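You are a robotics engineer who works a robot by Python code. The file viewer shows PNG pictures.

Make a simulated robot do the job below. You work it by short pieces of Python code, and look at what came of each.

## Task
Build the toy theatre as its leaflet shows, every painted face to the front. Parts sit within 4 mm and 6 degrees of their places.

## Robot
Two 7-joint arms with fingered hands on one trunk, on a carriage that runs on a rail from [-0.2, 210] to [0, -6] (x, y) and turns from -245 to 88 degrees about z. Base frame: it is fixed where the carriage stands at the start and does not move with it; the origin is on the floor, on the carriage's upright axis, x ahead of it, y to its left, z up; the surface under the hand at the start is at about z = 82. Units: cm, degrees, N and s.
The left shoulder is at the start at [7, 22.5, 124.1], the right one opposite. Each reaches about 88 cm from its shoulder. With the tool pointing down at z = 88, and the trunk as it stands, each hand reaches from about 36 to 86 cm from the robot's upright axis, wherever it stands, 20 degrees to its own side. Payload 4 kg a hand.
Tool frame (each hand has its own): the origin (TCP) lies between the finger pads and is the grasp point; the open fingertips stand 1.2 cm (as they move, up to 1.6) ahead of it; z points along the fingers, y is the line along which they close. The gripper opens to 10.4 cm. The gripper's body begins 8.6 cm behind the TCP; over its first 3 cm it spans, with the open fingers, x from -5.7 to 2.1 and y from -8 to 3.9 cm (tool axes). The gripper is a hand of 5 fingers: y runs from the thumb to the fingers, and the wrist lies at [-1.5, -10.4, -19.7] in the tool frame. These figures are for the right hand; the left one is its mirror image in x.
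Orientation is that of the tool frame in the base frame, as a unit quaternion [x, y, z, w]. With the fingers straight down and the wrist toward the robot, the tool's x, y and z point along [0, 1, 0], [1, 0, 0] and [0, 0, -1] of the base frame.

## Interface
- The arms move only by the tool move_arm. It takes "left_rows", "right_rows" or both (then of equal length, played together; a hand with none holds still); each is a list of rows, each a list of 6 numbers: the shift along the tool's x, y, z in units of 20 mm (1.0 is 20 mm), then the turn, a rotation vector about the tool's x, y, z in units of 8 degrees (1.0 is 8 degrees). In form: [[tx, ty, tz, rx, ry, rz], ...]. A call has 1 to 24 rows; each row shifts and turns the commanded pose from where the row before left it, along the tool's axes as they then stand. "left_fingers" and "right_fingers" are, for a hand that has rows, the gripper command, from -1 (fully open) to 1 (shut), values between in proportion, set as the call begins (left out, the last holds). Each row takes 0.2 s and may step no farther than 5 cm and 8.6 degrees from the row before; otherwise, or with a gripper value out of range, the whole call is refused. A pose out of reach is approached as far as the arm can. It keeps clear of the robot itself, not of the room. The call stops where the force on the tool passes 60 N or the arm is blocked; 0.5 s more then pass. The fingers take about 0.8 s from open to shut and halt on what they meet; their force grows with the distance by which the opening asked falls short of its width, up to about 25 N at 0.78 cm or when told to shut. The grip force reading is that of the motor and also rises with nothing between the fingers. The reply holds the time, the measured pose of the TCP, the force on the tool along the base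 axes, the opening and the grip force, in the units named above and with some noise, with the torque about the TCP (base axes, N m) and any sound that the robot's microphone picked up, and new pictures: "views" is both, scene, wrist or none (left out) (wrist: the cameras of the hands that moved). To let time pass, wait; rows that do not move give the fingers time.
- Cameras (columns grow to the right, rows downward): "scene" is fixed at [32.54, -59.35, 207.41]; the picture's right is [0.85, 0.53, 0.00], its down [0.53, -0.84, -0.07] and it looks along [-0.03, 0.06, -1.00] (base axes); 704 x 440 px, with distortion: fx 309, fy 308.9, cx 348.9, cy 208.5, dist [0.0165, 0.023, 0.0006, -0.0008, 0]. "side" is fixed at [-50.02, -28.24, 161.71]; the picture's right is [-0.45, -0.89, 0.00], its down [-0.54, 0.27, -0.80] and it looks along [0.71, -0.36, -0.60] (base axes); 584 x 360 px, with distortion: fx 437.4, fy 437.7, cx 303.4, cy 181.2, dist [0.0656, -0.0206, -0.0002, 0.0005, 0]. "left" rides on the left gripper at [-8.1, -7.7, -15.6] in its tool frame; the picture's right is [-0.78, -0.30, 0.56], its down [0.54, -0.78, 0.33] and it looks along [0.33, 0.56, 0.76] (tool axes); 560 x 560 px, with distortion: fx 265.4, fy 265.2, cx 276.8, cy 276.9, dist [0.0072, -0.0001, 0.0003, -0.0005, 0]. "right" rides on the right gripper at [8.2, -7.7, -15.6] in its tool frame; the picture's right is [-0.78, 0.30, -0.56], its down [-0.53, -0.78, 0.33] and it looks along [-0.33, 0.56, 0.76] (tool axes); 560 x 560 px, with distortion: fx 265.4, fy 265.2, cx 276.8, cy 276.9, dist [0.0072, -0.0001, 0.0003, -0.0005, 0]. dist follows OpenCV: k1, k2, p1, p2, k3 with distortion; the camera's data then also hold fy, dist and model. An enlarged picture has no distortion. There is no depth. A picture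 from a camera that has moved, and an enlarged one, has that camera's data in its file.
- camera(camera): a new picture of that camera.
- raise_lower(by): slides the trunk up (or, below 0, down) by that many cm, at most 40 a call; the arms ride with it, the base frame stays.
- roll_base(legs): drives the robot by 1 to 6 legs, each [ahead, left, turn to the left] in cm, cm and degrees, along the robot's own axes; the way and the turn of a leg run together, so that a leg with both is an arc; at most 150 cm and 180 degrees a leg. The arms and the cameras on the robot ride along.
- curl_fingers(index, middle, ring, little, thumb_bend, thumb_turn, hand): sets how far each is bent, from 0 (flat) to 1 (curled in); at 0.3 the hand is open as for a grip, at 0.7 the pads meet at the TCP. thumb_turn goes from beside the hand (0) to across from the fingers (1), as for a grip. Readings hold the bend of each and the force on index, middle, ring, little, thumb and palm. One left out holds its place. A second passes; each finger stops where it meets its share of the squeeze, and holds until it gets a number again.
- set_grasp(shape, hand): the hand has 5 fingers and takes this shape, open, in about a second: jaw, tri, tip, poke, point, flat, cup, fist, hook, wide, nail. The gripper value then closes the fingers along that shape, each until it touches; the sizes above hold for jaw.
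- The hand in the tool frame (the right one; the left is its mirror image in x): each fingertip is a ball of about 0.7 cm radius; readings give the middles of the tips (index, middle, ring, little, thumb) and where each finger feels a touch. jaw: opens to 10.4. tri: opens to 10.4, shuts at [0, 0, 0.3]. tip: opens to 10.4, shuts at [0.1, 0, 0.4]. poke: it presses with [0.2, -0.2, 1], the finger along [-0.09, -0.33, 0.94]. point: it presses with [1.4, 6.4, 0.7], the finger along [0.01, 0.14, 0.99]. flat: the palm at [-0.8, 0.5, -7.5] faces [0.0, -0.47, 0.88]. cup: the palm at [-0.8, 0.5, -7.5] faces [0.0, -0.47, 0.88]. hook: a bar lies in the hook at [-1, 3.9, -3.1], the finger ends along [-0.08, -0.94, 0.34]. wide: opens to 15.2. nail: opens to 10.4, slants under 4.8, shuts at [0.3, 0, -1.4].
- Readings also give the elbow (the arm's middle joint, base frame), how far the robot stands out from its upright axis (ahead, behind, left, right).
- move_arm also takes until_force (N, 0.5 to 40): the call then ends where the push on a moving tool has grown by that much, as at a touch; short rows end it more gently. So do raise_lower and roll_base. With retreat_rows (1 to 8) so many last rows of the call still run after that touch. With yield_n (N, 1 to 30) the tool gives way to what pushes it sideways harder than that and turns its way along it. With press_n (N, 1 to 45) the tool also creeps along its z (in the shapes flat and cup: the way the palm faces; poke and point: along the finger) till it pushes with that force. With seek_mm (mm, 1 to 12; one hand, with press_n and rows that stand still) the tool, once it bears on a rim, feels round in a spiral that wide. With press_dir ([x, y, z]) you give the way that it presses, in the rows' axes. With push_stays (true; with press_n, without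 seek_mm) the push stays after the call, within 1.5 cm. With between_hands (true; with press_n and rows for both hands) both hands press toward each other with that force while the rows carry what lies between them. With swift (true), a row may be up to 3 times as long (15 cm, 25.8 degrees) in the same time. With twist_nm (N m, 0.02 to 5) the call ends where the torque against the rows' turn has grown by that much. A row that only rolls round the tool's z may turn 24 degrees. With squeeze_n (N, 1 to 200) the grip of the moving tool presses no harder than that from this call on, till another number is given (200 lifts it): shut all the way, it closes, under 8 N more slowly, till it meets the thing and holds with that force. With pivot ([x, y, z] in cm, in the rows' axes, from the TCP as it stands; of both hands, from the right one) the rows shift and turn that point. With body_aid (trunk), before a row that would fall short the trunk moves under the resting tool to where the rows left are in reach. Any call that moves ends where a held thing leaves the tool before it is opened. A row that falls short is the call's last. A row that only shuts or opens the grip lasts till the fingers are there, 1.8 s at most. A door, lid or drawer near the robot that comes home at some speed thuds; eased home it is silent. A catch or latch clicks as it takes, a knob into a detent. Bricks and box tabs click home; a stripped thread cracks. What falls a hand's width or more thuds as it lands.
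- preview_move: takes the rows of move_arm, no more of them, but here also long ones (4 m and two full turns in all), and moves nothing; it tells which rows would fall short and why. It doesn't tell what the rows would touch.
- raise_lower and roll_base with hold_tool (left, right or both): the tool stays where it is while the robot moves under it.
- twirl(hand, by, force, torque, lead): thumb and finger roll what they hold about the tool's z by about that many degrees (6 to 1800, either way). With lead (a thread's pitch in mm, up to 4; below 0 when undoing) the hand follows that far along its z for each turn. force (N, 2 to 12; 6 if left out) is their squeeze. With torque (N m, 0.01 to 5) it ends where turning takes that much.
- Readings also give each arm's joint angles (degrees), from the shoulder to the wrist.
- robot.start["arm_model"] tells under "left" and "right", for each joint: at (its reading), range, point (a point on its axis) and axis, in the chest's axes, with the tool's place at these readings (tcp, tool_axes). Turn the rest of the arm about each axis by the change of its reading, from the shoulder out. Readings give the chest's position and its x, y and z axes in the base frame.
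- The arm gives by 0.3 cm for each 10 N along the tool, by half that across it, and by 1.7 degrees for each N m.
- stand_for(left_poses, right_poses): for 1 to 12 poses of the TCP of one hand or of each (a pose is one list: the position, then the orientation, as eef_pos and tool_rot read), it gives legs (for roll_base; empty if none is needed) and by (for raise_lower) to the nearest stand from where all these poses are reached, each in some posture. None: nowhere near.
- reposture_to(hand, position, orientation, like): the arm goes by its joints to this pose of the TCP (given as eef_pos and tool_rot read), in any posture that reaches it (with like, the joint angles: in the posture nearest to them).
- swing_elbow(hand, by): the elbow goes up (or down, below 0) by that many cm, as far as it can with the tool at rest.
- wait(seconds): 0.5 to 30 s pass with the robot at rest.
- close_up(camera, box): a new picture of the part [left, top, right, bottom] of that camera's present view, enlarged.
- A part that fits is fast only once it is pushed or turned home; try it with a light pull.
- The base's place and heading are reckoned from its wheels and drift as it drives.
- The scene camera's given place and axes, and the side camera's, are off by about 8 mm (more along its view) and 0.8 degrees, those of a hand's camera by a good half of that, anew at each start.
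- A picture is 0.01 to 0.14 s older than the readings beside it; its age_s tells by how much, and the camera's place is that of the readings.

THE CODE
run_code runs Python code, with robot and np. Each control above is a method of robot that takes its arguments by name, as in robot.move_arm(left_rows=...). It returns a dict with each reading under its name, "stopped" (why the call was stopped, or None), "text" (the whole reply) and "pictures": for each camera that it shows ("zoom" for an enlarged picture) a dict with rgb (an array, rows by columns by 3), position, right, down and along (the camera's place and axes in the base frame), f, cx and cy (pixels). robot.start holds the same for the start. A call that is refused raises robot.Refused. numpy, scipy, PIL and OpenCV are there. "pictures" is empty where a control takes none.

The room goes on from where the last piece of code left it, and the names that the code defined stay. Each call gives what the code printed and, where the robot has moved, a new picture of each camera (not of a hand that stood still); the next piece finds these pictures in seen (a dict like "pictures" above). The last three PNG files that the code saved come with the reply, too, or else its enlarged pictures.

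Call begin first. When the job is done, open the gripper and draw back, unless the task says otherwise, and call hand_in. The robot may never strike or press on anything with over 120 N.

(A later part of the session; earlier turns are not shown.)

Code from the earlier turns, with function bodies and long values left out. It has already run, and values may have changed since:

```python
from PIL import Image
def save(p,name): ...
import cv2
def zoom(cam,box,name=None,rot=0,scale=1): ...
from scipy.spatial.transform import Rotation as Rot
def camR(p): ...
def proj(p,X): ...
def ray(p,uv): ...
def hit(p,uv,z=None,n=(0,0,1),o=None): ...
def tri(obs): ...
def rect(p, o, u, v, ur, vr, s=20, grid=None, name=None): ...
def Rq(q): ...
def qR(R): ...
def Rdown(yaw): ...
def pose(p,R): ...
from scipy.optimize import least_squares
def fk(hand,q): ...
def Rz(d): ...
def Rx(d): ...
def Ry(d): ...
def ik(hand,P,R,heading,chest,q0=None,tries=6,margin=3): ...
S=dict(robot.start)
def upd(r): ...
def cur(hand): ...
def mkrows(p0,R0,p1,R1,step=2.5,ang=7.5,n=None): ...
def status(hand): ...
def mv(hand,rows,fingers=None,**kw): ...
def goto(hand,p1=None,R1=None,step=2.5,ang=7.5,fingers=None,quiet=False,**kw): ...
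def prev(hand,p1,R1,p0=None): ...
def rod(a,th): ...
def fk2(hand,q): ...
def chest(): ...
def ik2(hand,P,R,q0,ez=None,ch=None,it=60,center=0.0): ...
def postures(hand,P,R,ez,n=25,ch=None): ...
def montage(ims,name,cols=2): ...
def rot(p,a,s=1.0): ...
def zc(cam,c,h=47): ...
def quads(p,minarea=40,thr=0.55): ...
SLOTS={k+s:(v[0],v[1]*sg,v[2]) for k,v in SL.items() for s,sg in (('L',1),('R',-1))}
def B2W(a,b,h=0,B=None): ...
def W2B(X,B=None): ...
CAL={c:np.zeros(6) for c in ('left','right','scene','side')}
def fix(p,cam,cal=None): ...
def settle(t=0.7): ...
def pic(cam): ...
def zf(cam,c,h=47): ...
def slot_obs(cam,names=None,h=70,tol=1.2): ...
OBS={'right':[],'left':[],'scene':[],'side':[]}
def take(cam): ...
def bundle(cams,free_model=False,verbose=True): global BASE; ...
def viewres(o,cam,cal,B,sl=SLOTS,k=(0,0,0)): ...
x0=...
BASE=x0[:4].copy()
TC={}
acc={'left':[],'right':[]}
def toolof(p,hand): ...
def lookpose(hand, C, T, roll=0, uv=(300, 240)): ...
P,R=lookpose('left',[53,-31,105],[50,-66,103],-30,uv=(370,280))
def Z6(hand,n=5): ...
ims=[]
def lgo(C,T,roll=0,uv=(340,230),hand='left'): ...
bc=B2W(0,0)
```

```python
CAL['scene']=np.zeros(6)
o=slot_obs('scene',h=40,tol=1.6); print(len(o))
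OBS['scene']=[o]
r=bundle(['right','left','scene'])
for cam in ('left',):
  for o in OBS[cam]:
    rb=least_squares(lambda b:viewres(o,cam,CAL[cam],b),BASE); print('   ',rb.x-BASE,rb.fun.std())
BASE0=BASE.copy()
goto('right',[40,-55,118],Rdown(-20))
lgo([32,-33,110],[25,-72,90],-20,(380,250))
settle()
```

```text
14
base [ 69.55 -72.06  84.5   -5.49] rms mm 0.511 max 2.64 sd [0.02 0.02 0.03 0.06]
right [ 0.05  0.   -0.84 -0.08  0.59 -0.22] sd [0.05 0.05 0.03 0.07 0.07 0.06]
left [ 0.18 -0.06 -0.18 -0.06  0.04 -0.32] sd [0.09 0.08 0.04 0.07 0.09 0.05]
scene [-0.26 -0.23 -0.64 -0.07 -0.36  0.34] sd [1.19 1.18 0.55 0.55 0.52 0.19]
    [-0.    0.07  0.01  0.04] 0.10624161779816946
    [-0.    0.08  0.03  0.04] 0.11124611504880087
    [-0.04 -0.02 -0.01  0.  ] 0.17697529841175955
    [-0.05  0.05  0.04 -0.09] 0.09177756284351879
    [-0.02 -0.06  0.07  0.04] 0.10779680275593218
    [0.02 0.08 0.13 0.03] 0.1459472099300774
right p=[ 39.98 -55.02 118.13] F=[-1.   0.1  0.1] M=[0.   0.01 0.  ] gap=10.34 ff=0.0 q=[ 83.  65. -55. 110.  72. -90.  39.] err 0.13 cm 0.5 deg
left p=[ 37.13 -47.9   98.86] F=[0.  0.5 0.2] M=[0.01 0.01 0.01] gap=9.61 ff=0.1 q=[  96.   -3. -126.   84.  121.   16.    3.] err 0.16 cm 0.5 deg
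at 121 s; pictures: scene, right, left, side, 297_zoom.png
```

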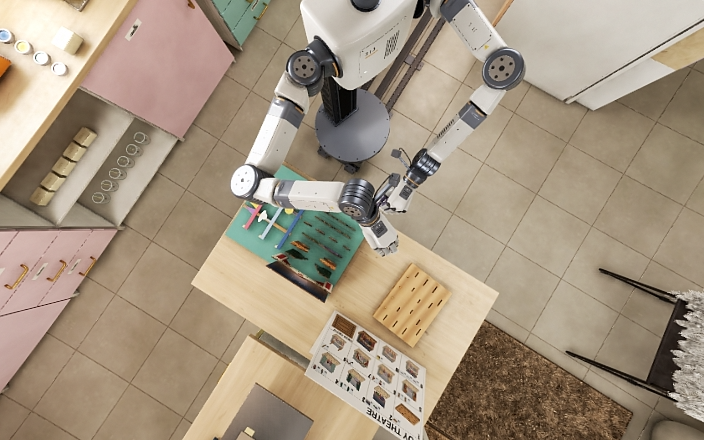

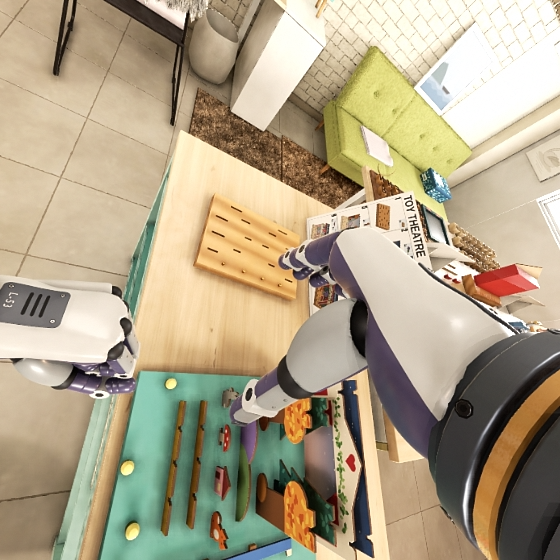

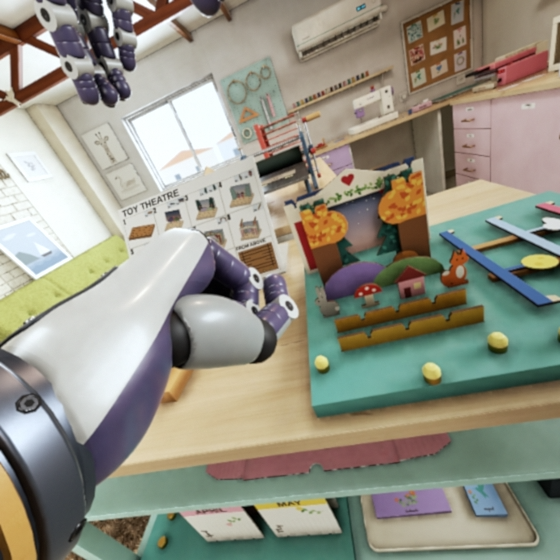

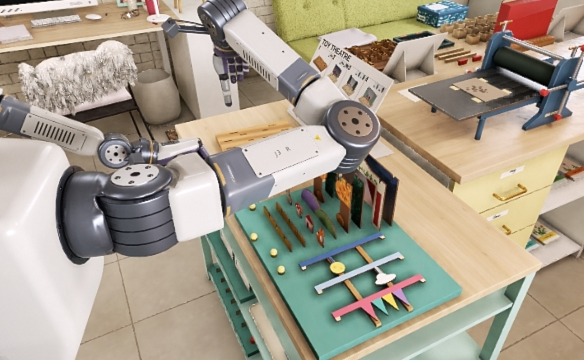

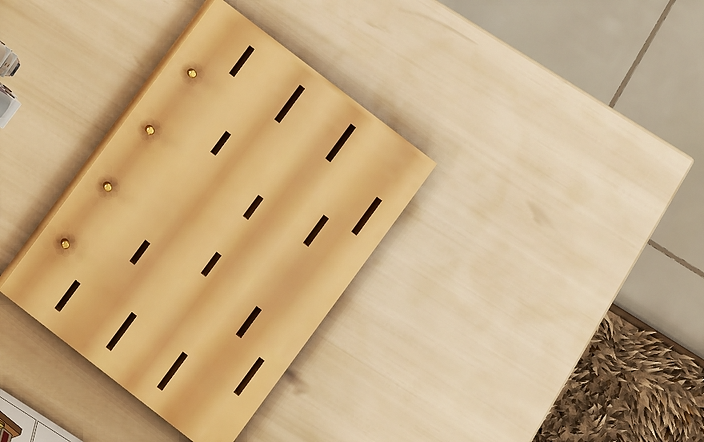

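```python
zl=zf('left',(385,255),105); zr=zf('right',(265,465),95)
TL1,TR1=zl,zr
montage([rot(zl,0,1.5),rot(zr,0,1.5)],'a.png')
a=rect(zl,[0,0,84],[1,0,0],[0,-1,0],(10,42),(50,90),s=22,grid=2)
b=rect(zr,[0,0,84],[1,0,0],[0,-1,0],(10,42),(50,90),s=22,grid=2)
montage([a,b],'b.png')
```

```text
at 121 s; pictures: a.png, b.png
```

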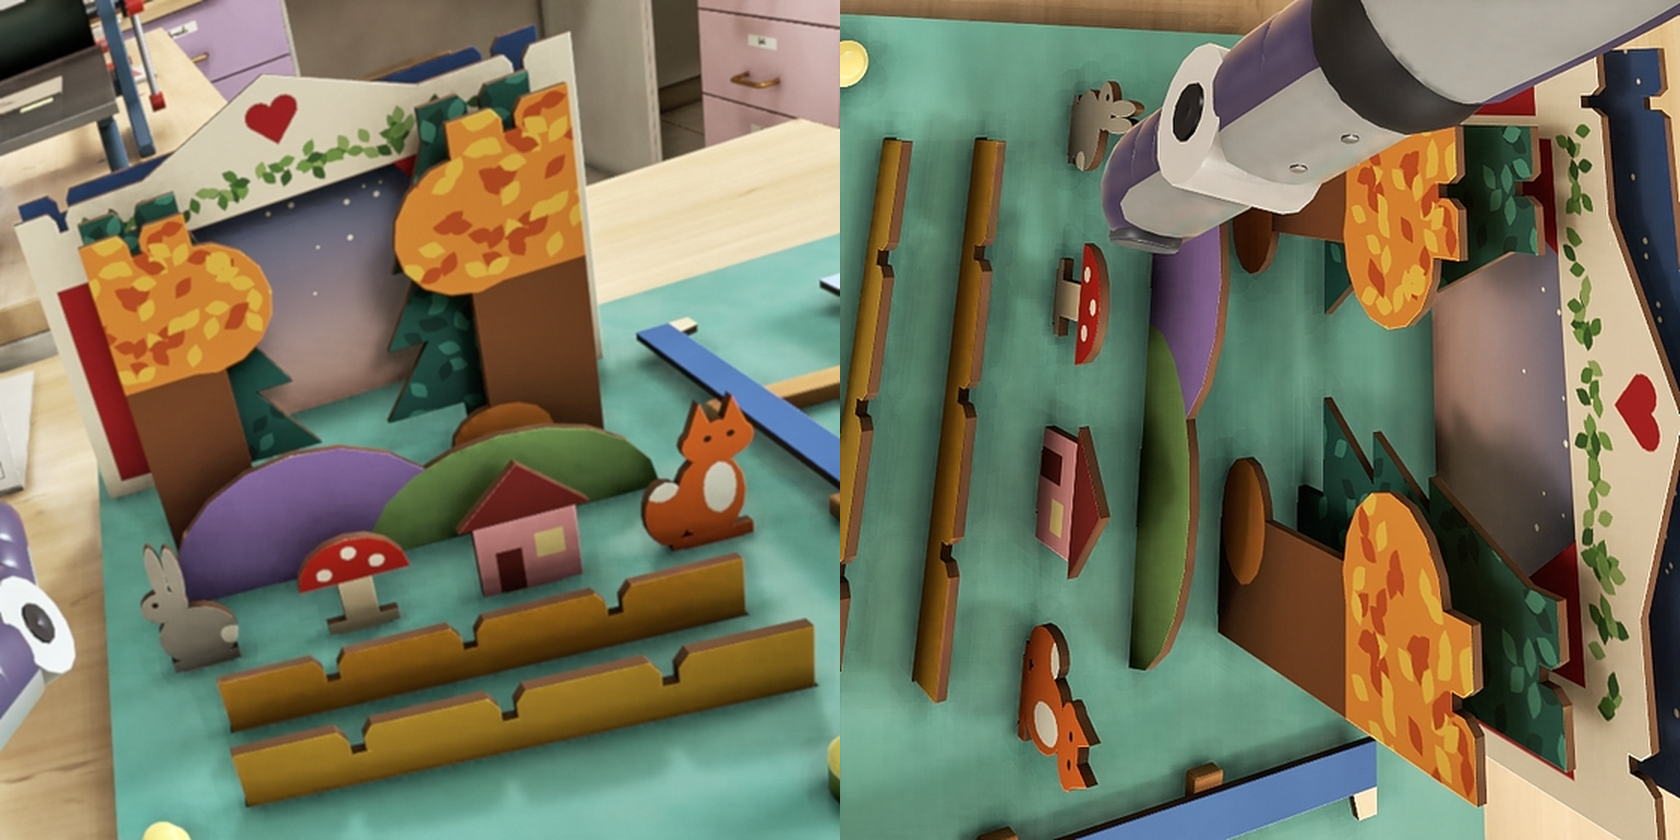

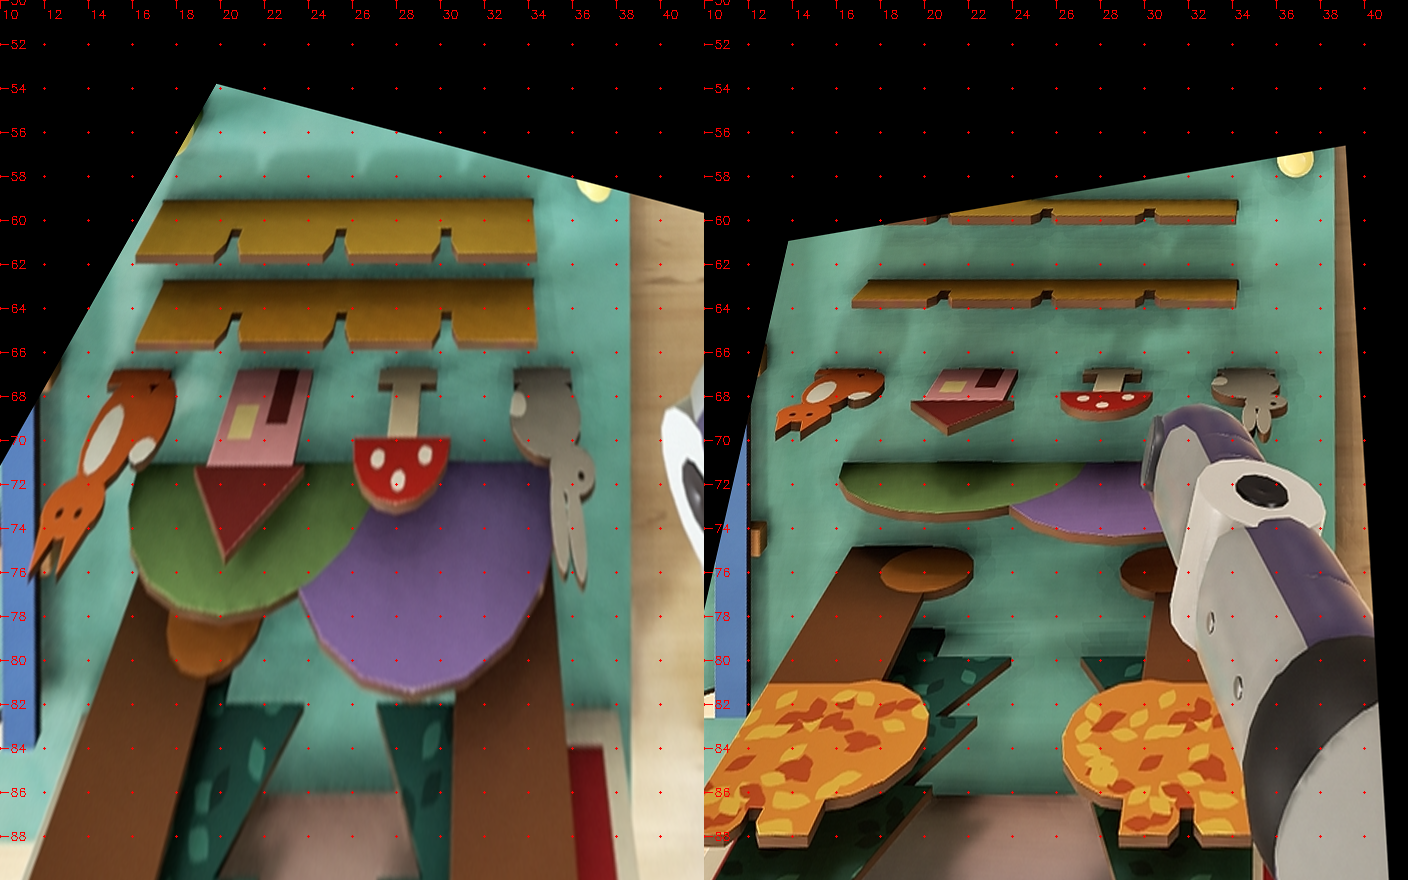

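```python
def front(p,y,xr=(10,40),zr=(83,104),s=25,grid=1,name=None):
    return rect(p,[0,y,0],[-1,0,0],[0,0,-1],(-xr[1],-xr[0]),(-zr[1],-zr[0]),s=s,grid=grid,name=name)
montage([front(zl,-62.7,zr=(83,91),s=40),front(zl,-66.75,zr=(83,91),s=40),front(zl,-71,zr=(83,91),s=40)],'a.png',cols=1)
montage([front(zl,-74.85),front(zl,-78.6),front(zl,-82.3),front(zl,-86.1)],'b.png')
montage([front(zr,-74.85),front(zr,-78.6),front(zr,-82.3),front(zr,-86.1)],'c.png')
```

```text
at 121 s; pictures: a.png, b.png, c.png
```

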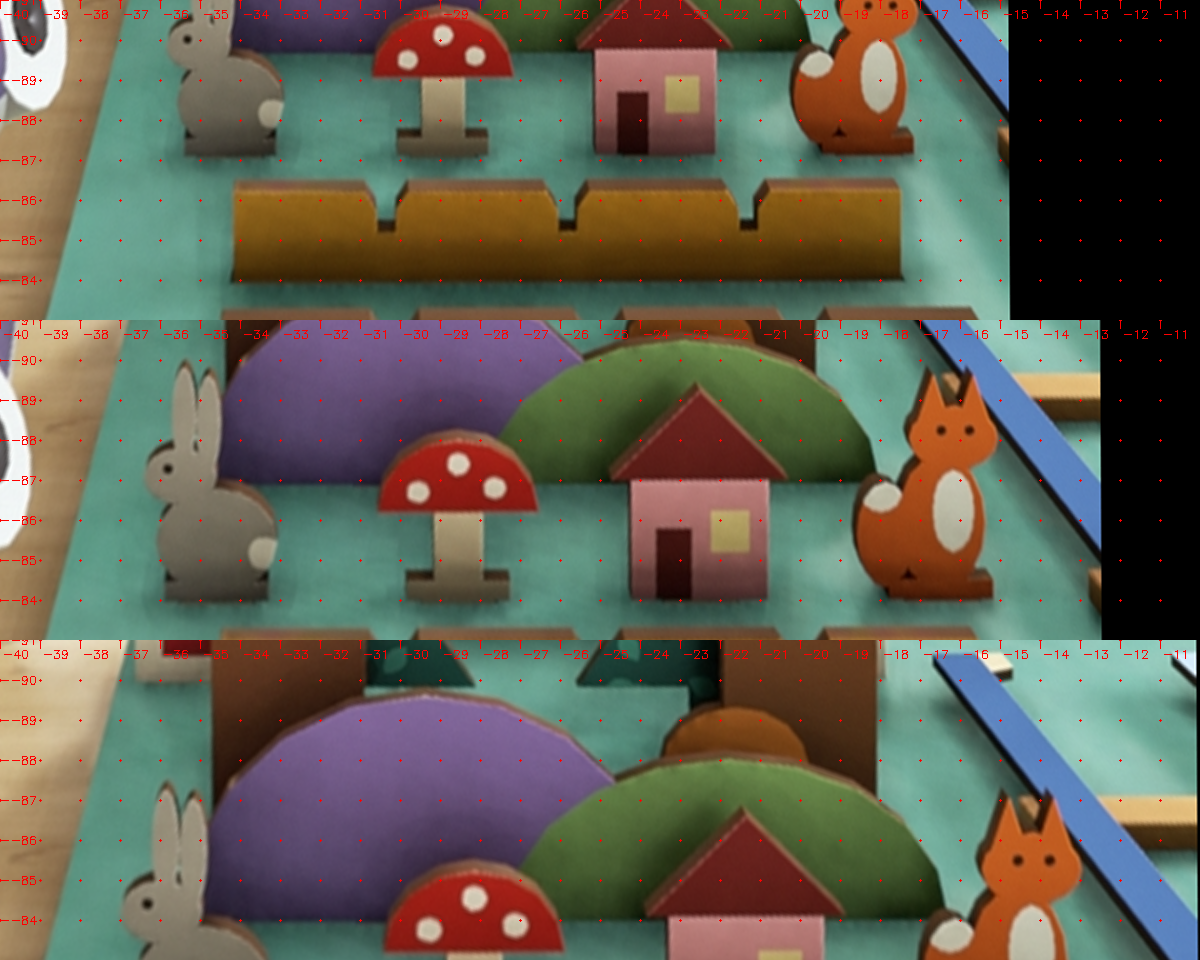

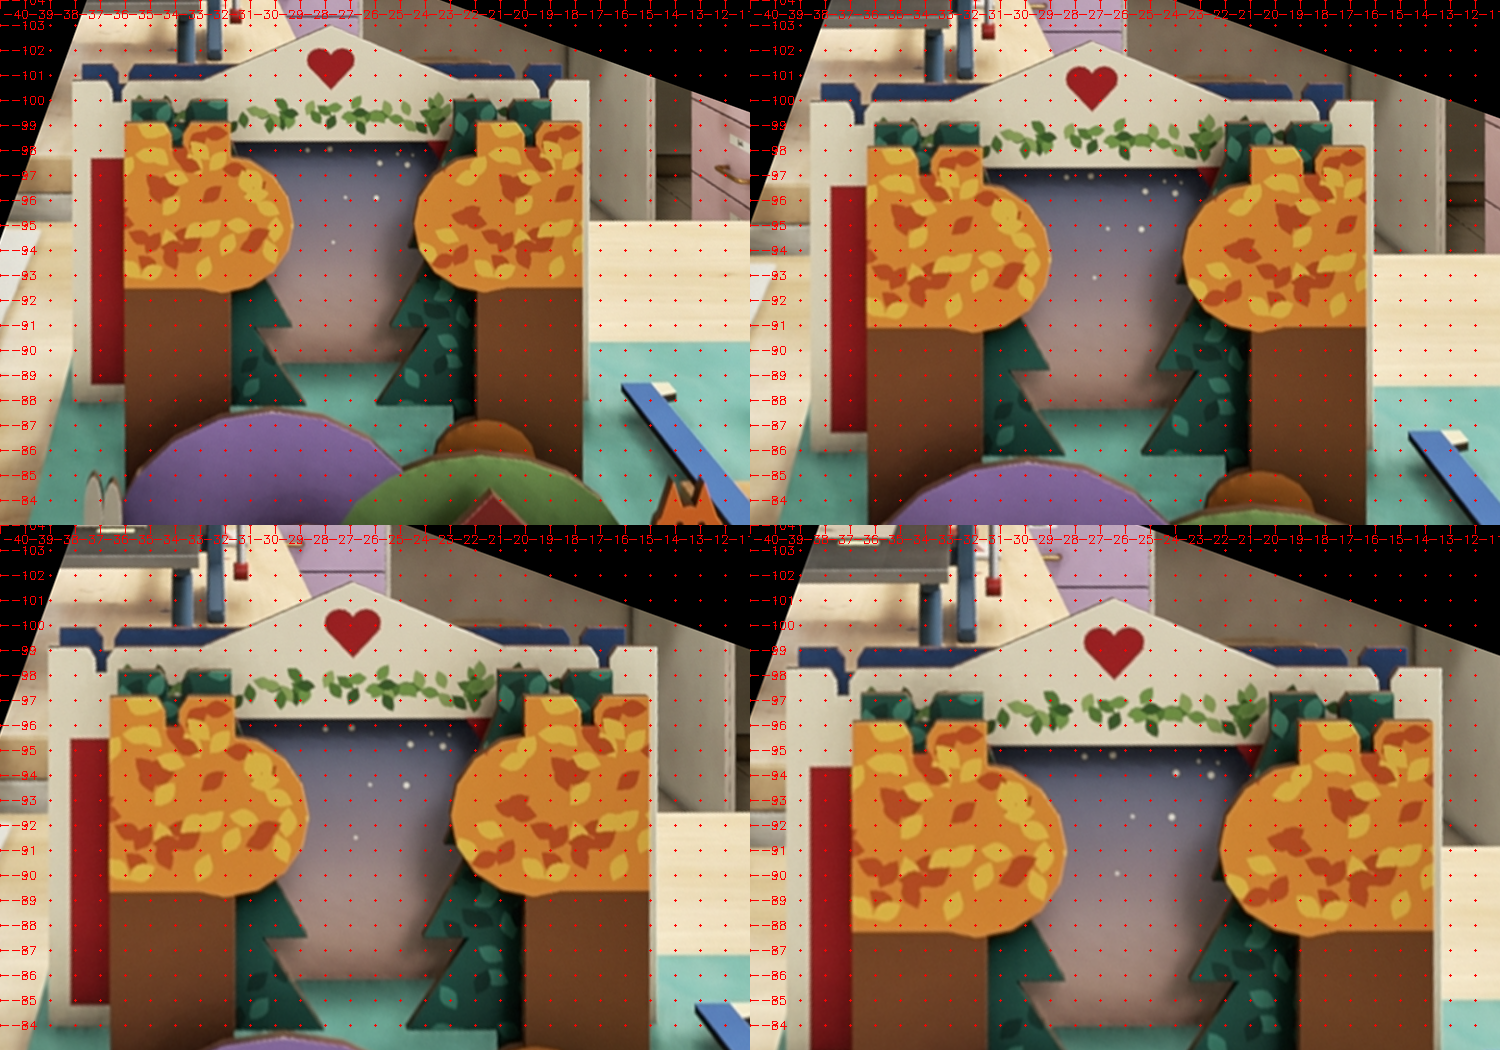

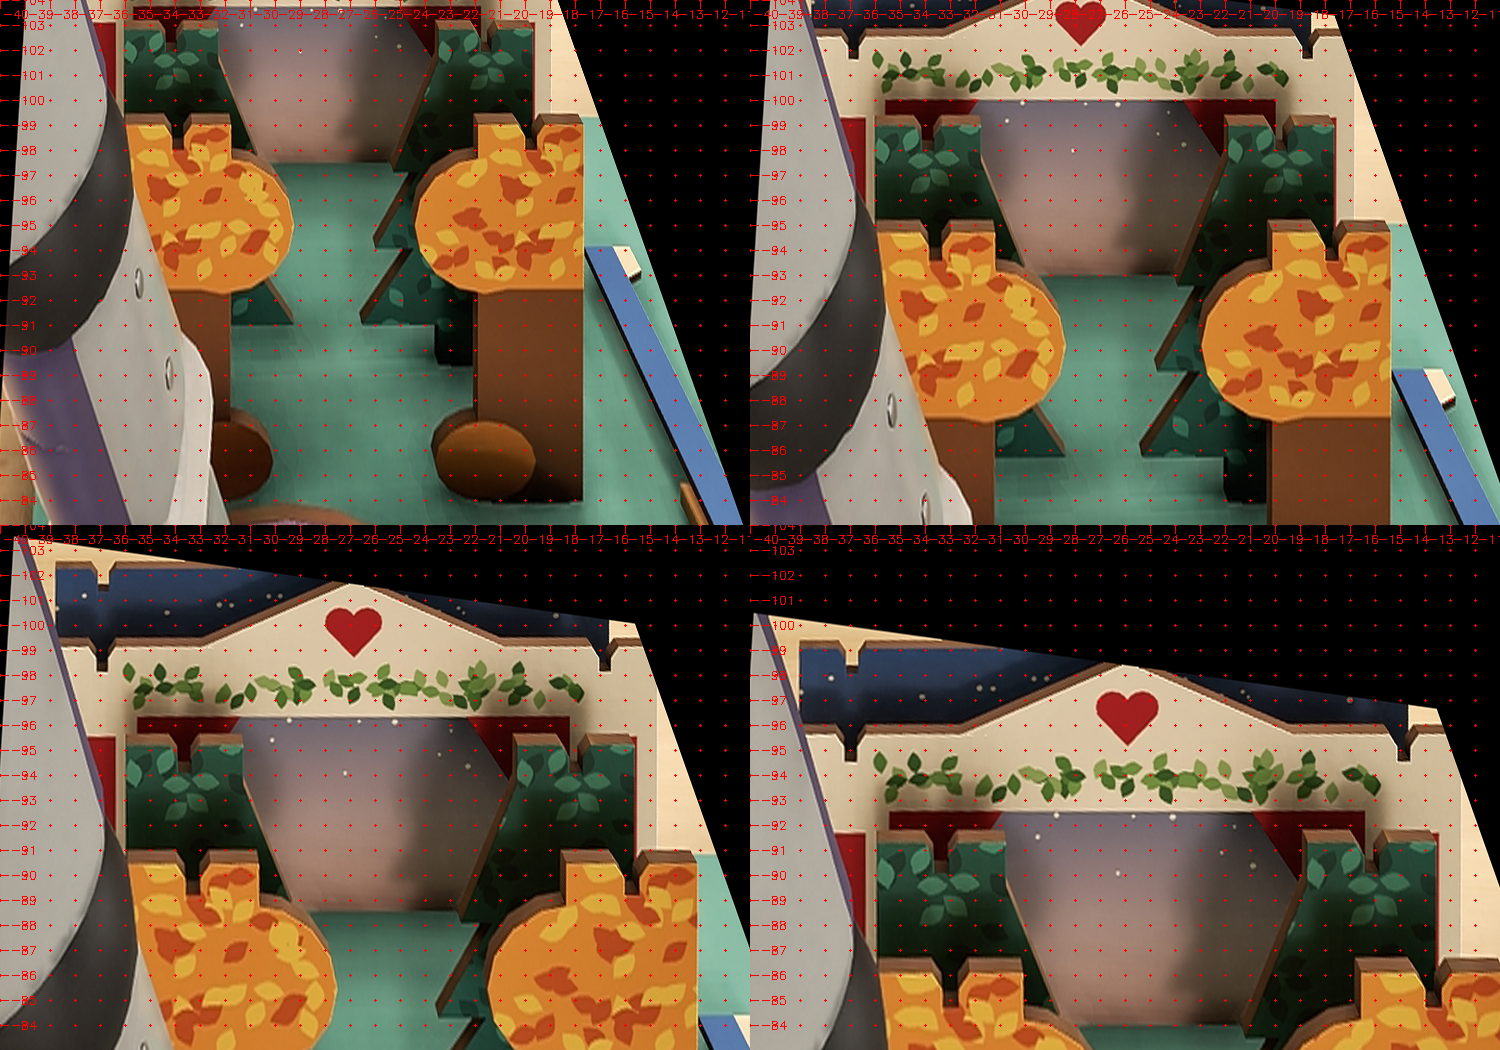

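```python
goto('left',[48,-30,115],Rdown(-40)@Rx(-20))
r=upd(robot.roll_base(legs=[[0,0,20]])); print(S['robot x, y, heading'],status('right'))
Rd=Rdown(-5.5)@Ry(-22)
goto('right',[58,-62,108],Rd)
upd(robot.raise_lower(by=-8)); print(S['chest position'])
print(prev('right',B2W(-3.2,0,0.5),Rd))
settle(); o=slot_obs('right'); rb=least_squares(lambda b:viewres(o,'right',CAL['right'],b),BASE); print(len(o),rb.x,BASE,rb.fun.std())
```

```text
left p=[ 42.52 -38.93 106.94] F=[ 0.6 -0.2  0.7] M=[0.01 0.03 0.  ] gap=9.61 ff=0.0 q=[ 136.  -12. -146.  108.  164.   30.    5.] err 13.22 cm 26.8 deg
[0.14, -5.43, 0.1] right p=[ 54.57 -38.42 118.06] F=[ 0.2 -0.2  0.1] M=[-0.01  0.   -0.02] gap=10.34 ff=0.0 q=[ 83.  65. -56. 110.  72. -90.  39.]
right p=[ 57.86 -61.92 108.02] F=[-0.3  0.1  0.2] M=[ 0.01  0.   -0.01] gap=10.34 ff=0.0 q=[ 70.  75. -60.  92.  54. -71.  15.] err 0.16 cm 0.4 deg
[-0.1, -6.05, 116.09]
every row is in reach
right fingertips at the last pose, as now bent (base frame): [[72.1, -72.0, 84.4], [72.1, -73.6, 84.9], [72.0, -75.0, 86.0], [71.4, -75.6, 88.1], [60.3, -71.4, 84.8]]
14 [ 69.57 -72.09  84.6   -5.4 ] [ 69.55 -72.06  84.5   -5.49] 0.1081078181512539
at 129 s; pictures: scene, right, left, side, 312_zoom.png, 313_zoom.png
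```

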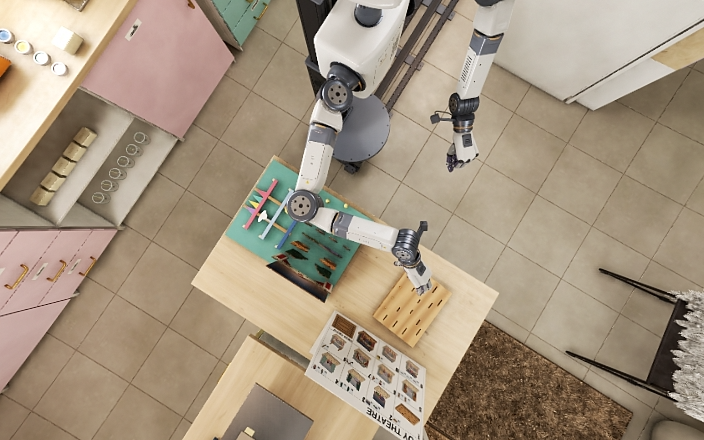

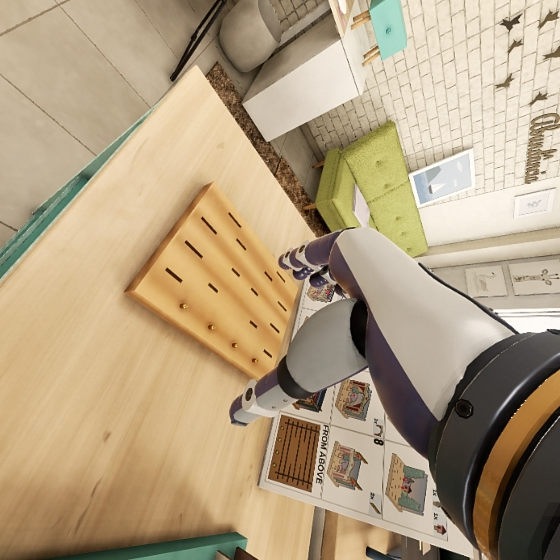

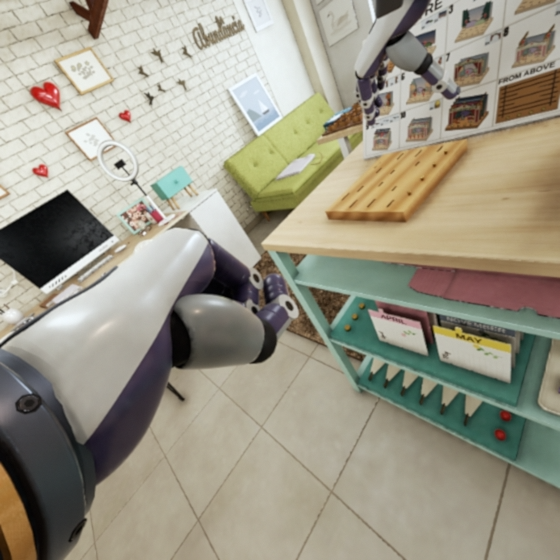

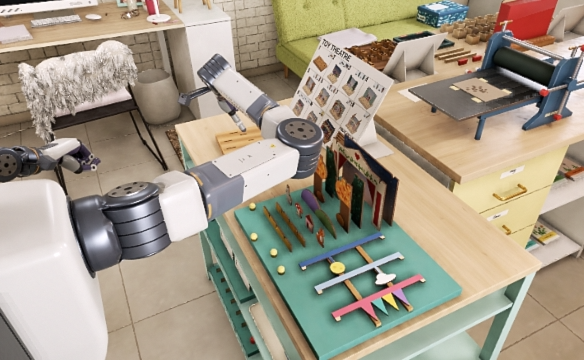

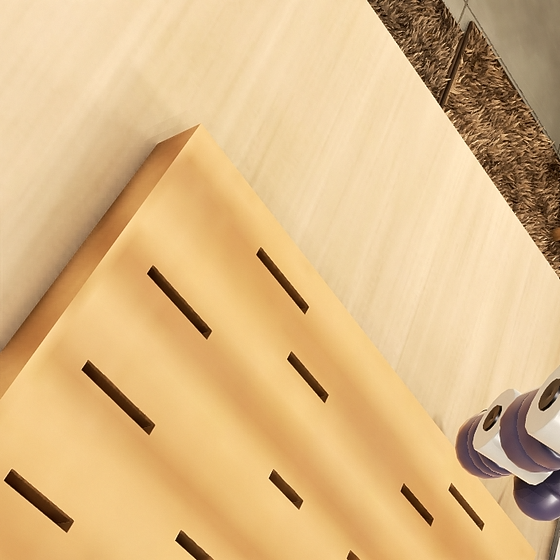

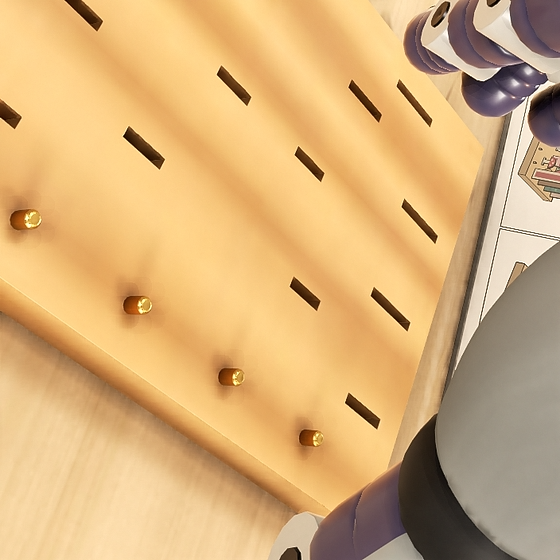

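```python
Rd=Rdown(-5.5)@Ry(-20)@Rx(-1.7)
goto('right',B2W(-2.6,0,4),Rd)
goto('right',B2W(-2.6,0,0),Rd,step=0.25,until_force=4)
print(S['right_finger forces'],S['right_fingertips']); settle(0.5); print(status('right'))
```

```text
right p=[ 66.93 -71.89  88.6 ] F=[-0.9 -0.2  0.1] M=[ 0.02 -0.05  0.02] gap=10.34 ff=0.1 q=[ 68.  57. -63.  45.  62. -46. -10.] err 0.13 cm 0.6 deg
STOPPED: stopped in row 17 (right hand): the force on the tool changed by as much as was asked; the commanded pose now lies on the row's line, as far along as the tool got
right p=[ 66.98 -71.69  85.44] F=[ 0.2 -0.5  3. ] M=[0.01 0.16 0.01] gap=10.34 ff=0.1 q=[ 64.  55. -62.  43.  62. -43. -10.] err 0.95 cm 0.3 deg
[0.2, 0.0, 0.0, 0.0, 2.2, 0.0] [[0.64, 5.89, 0.32], [-1.08, 5.87, 0.38], [-2.78, 6.0, 0.03], [-4.16, 5.4, -1.7], [-0.06, -5.98, 0.15]]
right p=[ 66.97 -71.7   85.44] F=[-0.5 -0.3  3.3] M=[0.   0.18 0.02] gap=10.29 ff=0.0 q=[ 64.  55. -62.  43.  62. -43. -10.]
at 136 s; pictures: scene, right, side
```

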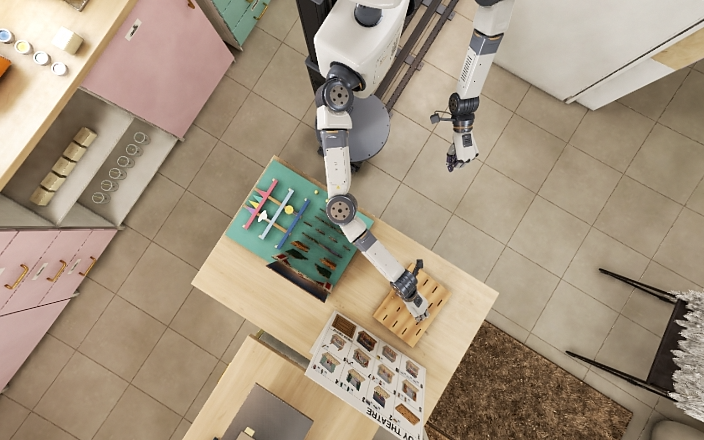

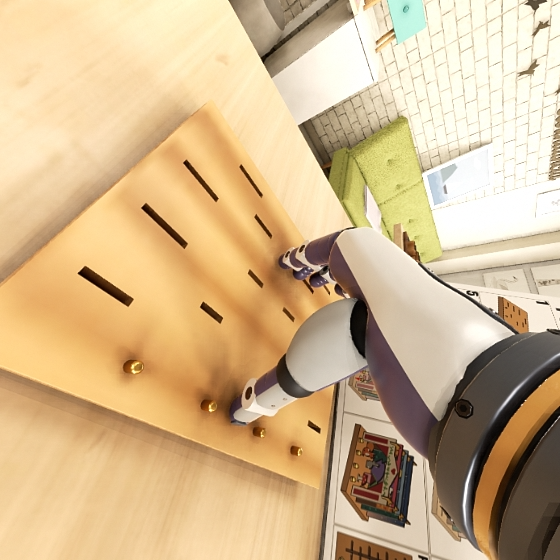

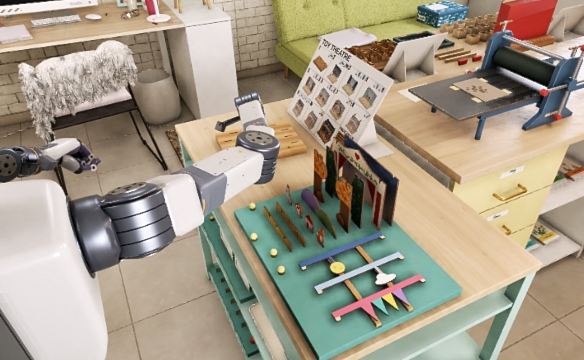

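```python
def wrows(hand,dvec,n,rv=(0,0,0)):
    P,R=cur(hand); return mkrows(P,R,P+np.array(dvec,float),Rot.from_rotvec(np.radians(rv)).as_matrix()@R,n=n)
def down(hand): return [float(t) for t in cur(hand)[1].T@np.array([0,0,-1.])]
mv('right',[[0,0,0,0.15,0,0]]*2,pivot=[0,-6,1]); 
mv('right',[[0]*6]*6,press_n=12,press_dir=down('right')); print(status('right'),S['right_finger forces'],S['right_fingertips'])
mv('right',wrows('right',[-1.9,0.7,0],8),press_n=12,press_dir=down('right')); print(status('right'),S['right_finger forces'],S['right_fingertips'])
def findbase(cam,tol=1.2,names=None,fixz=False,h=70):
    global BASE
    o=slot_obs(cam,names,tol=tol,h=h)
    if len(o)<2: print('few slots',len(o)); return None
    if fixz: 
        rb=least_squares(lambda b:viewres(o,cam,CAL[cam],[b[0],b[1],BASE[2],b[2]]),BASE[[0,1,3]]); B=np.array([rb.x[0],rb.x[1],BASE[2],rb.x[2]])
    else:
        rb=least_squares(lambda b:viewres(o,cam,CAL[cam],b),BASE); B=rb.x
    print(cam,len(o),'slots: base',B,'rms %.2f mm'%rb.fun.std()); return B
p=pic('right'); im=np.array(p['rgb']).copy()
for n,v in SLOTS.items(): cv2.circle(im,tuple(int(t) for t in proj(p,B2W(*v[:2]))[0]),2,(255,0,0),-1)
Image.fromarray(im).save('a.png')
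```

```text
right p=[ 67.19 -71.65  85.38] F=[-0.8 -0.2 13. ] M=[ 0.03 -0.44  0.02] gap=9.19 ff=0.0 q=[ 66.  53. -62.  39.  62. -43. -12.] [10.0, 0.1, 0.0, 0.0, 3.0, 0.0] [[0.63, 5.9, 0.19], [-1.08, 5.87, 0.38], [-2.78, 6.0, 0.03], [-4.28, 5.35, -1.76], [-0.03, -5.93, 0.1]]
right p=[ 65.47 -71.04  85.5 ] F=[ 3.  -1.8 10.2] M=[ 0.04 -0.24 -0.02] gap=9.09 ff=0.1 q=[ 63.  58. -62.  49.  60. -45.  -5.] [8.0, 0.0, 0.1, 0.2, 4.0, 0.1] [[0.59, 5.36, 0.4], [-1.08, 5.87, 0.38], [-2.78, 6.0, 0.03], [-4.32, 5.45, -1.73], [0.15, -5.34, 0.15]]
at 142 s; pictures: scene, right, side, a.png
```

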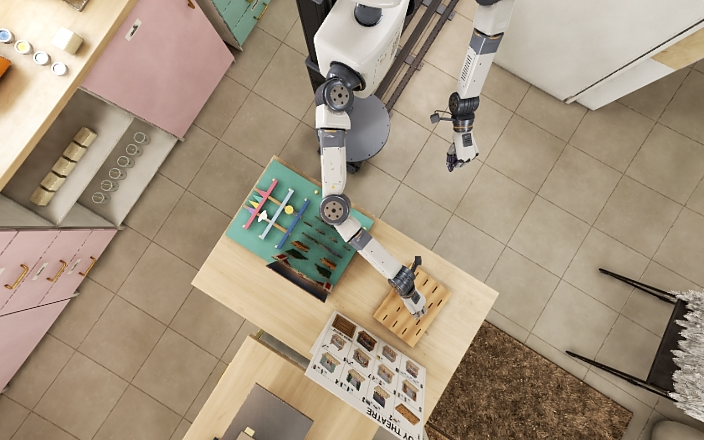

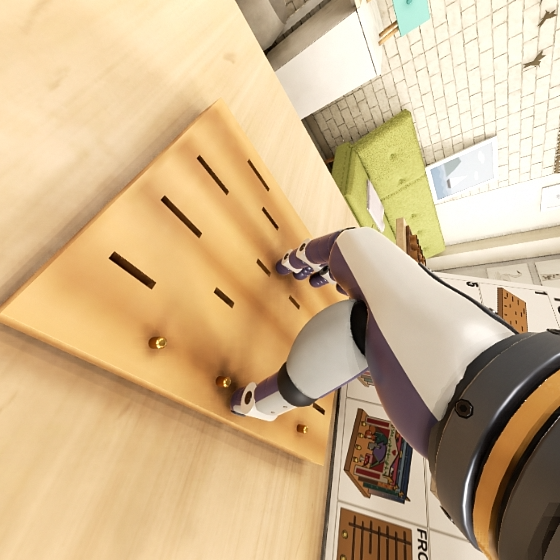

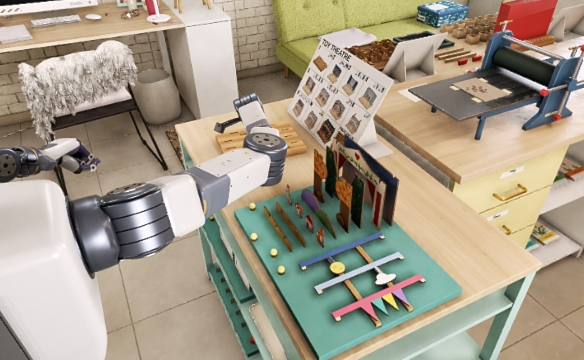

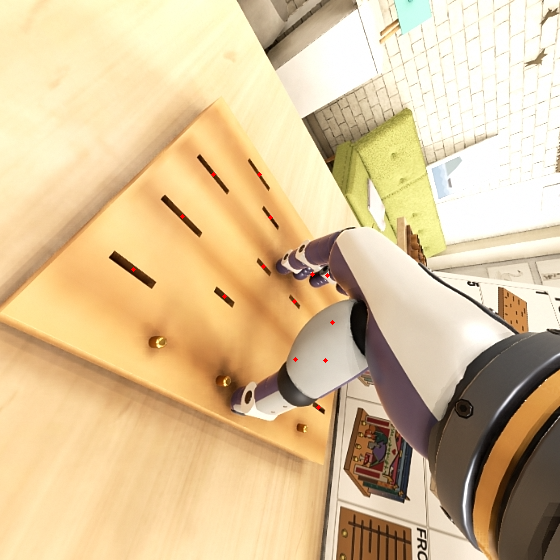

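```python
P,R=cur('right'); goto('right',P+[0,0,5],R,step=1)
Rp=Rdown(-5.5)@Ry(-15)
goto('right',B2W(-14.5,0,4),Rp,fingers=0.8)
goto('right',B2W(-14.5,0,-0.6),Rp,step=0.8,until_force=4)
goto('right',B2W(-11.3,0,-0.6),Rp,step=0.15,until_force=10)
settle(0.5); print(status('right'),S['right_finger forces'],S['right_fingertips'],W2B(cur('right')[0]))
findbase('right')
```

```text
right p=[ 65.14 -71.17  89.66] F=[-0.5  0.2  0.7] M=[-0.01  0.    0.02] gap=9.85 ff=0.0 q=[ 66.  60. -61.  52.  60. -51.  -6.] err 0.91 cm 1.3 deg
right p=[ 55.2  -70.59  88.45] F=[ 0.7 -0.1 -0.5] M=[ 0.   -0.03  0.02] gap=1.32 ff=5.0 q=[ 53.  80. -60.  77.  67. -46.   4.] err 0.13 cm 0.3 deg
right p=[ 55.38 -70.79  83.81] F=[ 0.9 -0.6 -0.3] M=[ 0.05 -0.02 -0.04] gap=0.94 ff=0.1 q=[ 49.  78. -61.  74.  66. -40.   6.] err 0.30 cm 0.2 deg
STOPPED: stopped in row 18 (right hand): the force on the tool changed by as much as was asked; the commanded pose now lies on the row's line, as far along as the tool got
right p=[ 57.5  -70.85  84.65] F=[-3.4  2.6  3.5] M=[-0.02 -0.08 -0.01] gap=0.98 ff=0.0 q=[ 55.  74. -64.  70.  66. -42.   4.] err 1.10 cm 0.8 deg
right p=[ 57.56 -70.98  84.68] F=[-1.3  0.4  3. ] M=[-0.07 -0.11 -0.01] gap=0.93 ff=0.1 q=[ 55.  74. -64.  70.  66. -42.   4.] [0.0, 3.6, 0.0, 0.0, 0.0, 0.0] [[0.57, 1.33, 0.49], [-1.11, 1.44, 0.51], [-2.66, 1.29, 0.02], [-4.34, 1.42, -1.21], [0.02, -1.24, 0.29]] [-12.04  -0.07   0.18]
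right 2 slots: base [ 70.86 -72.02  84.48  -4.93] rms 0.00 mm
at 154 s; pictures: scene, right, side, 339_zoom.png, 340_zoom.png, 341_zoom.png
```

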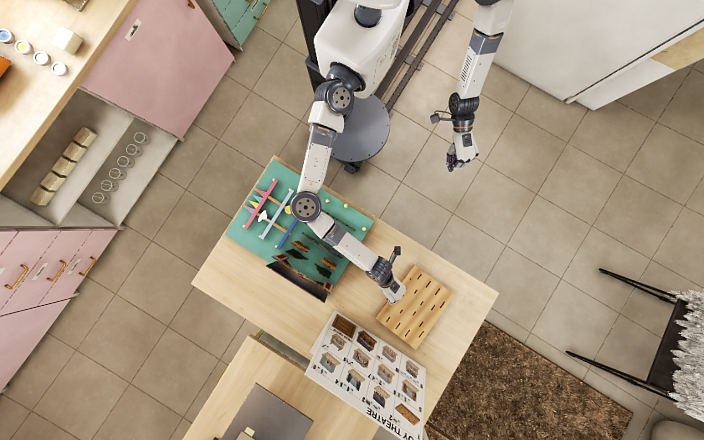

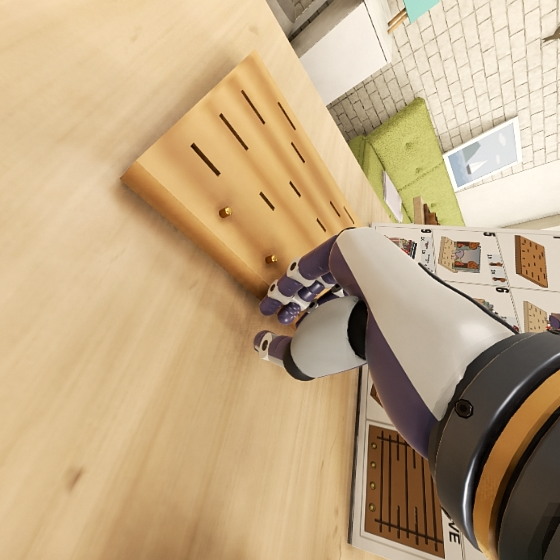

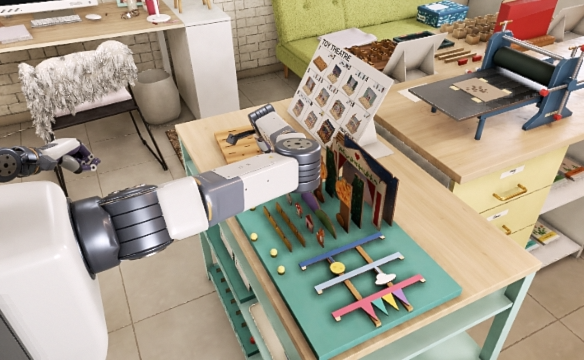

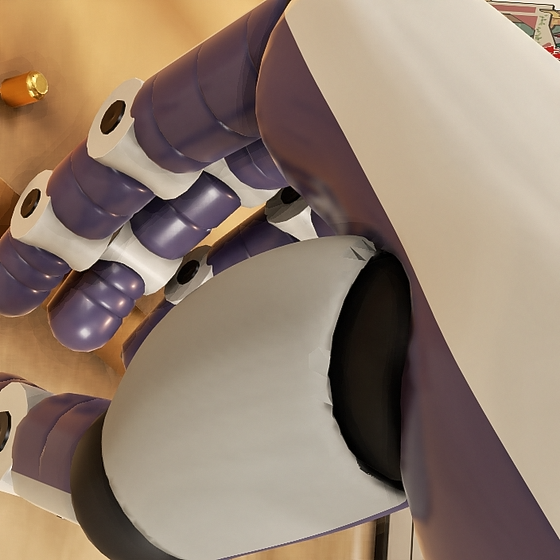

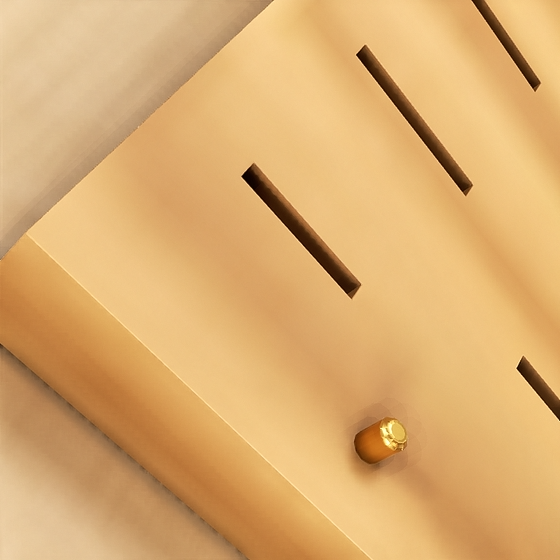

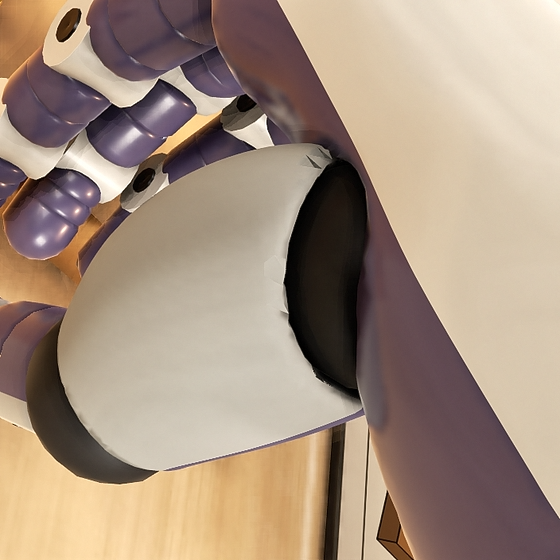

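```python
P,R=cur('right'); goto('right',P+[-1.5,0,0.5],R,step=1); goto('right',P+[-2,2,10],Rdown(-10)@Rx(-10))
settle(); BASE=np.array([70.86,-72.02,84.5,-4.93]); BASE=findbase('right')
for sh in ('hook','flat'):
    upd(robot.set_grasp(shape=sh,hand='right')); print(sh,S['right_fingertips'],S['right_bend'])
```

```text
right p=[ 56.09 -71.01  84.92] F=[-0.2 -0.8  0.3] M=[-0.02  0.    0.  ] gap=0.94 ff=0.0 q=[ 54.  77. -64.  73.  67. -42.   5.] err 0.26 cm 0.3 deg
right p=[ 55.6  -69.05  94.58] F=[-0.7 -0.2  0.3] M=[-0.03 -0.01  0.03] gap=0.93 ff=0.0 q=[ 54.  87. -58.  81.  86. -39.   5.] err 0.13 cm 0.2 deg
right 9 slots: base [ 70.84 -72.16  84.55  -5.11] rms 0.12 mm
hook [[0.82, 3.4, -1.63], [-0.96, 3.75, -0.97], [-2.8, 3.25, -1.42], [-4.77, 2.58, -2.82], [4.75, 5.14, -4.33]] [0.58, 0.51, 0.55, 0.62, 0.34, 0.16]
flat [[1.18, 9.37, -2.23], [-1.09, 10.4, -1.73], [-3.21, 9.21, -1.72], [-5.43, 7.11, -3.1], [4.06, 5.64, -4.69]] [0.02, 0.02, 0.05, 0.09, 0.34, 0.13]
at 159 s; pictures: scene, right, side, 351_zoom.png, 352_zoom.png, 353_zoom.png
```

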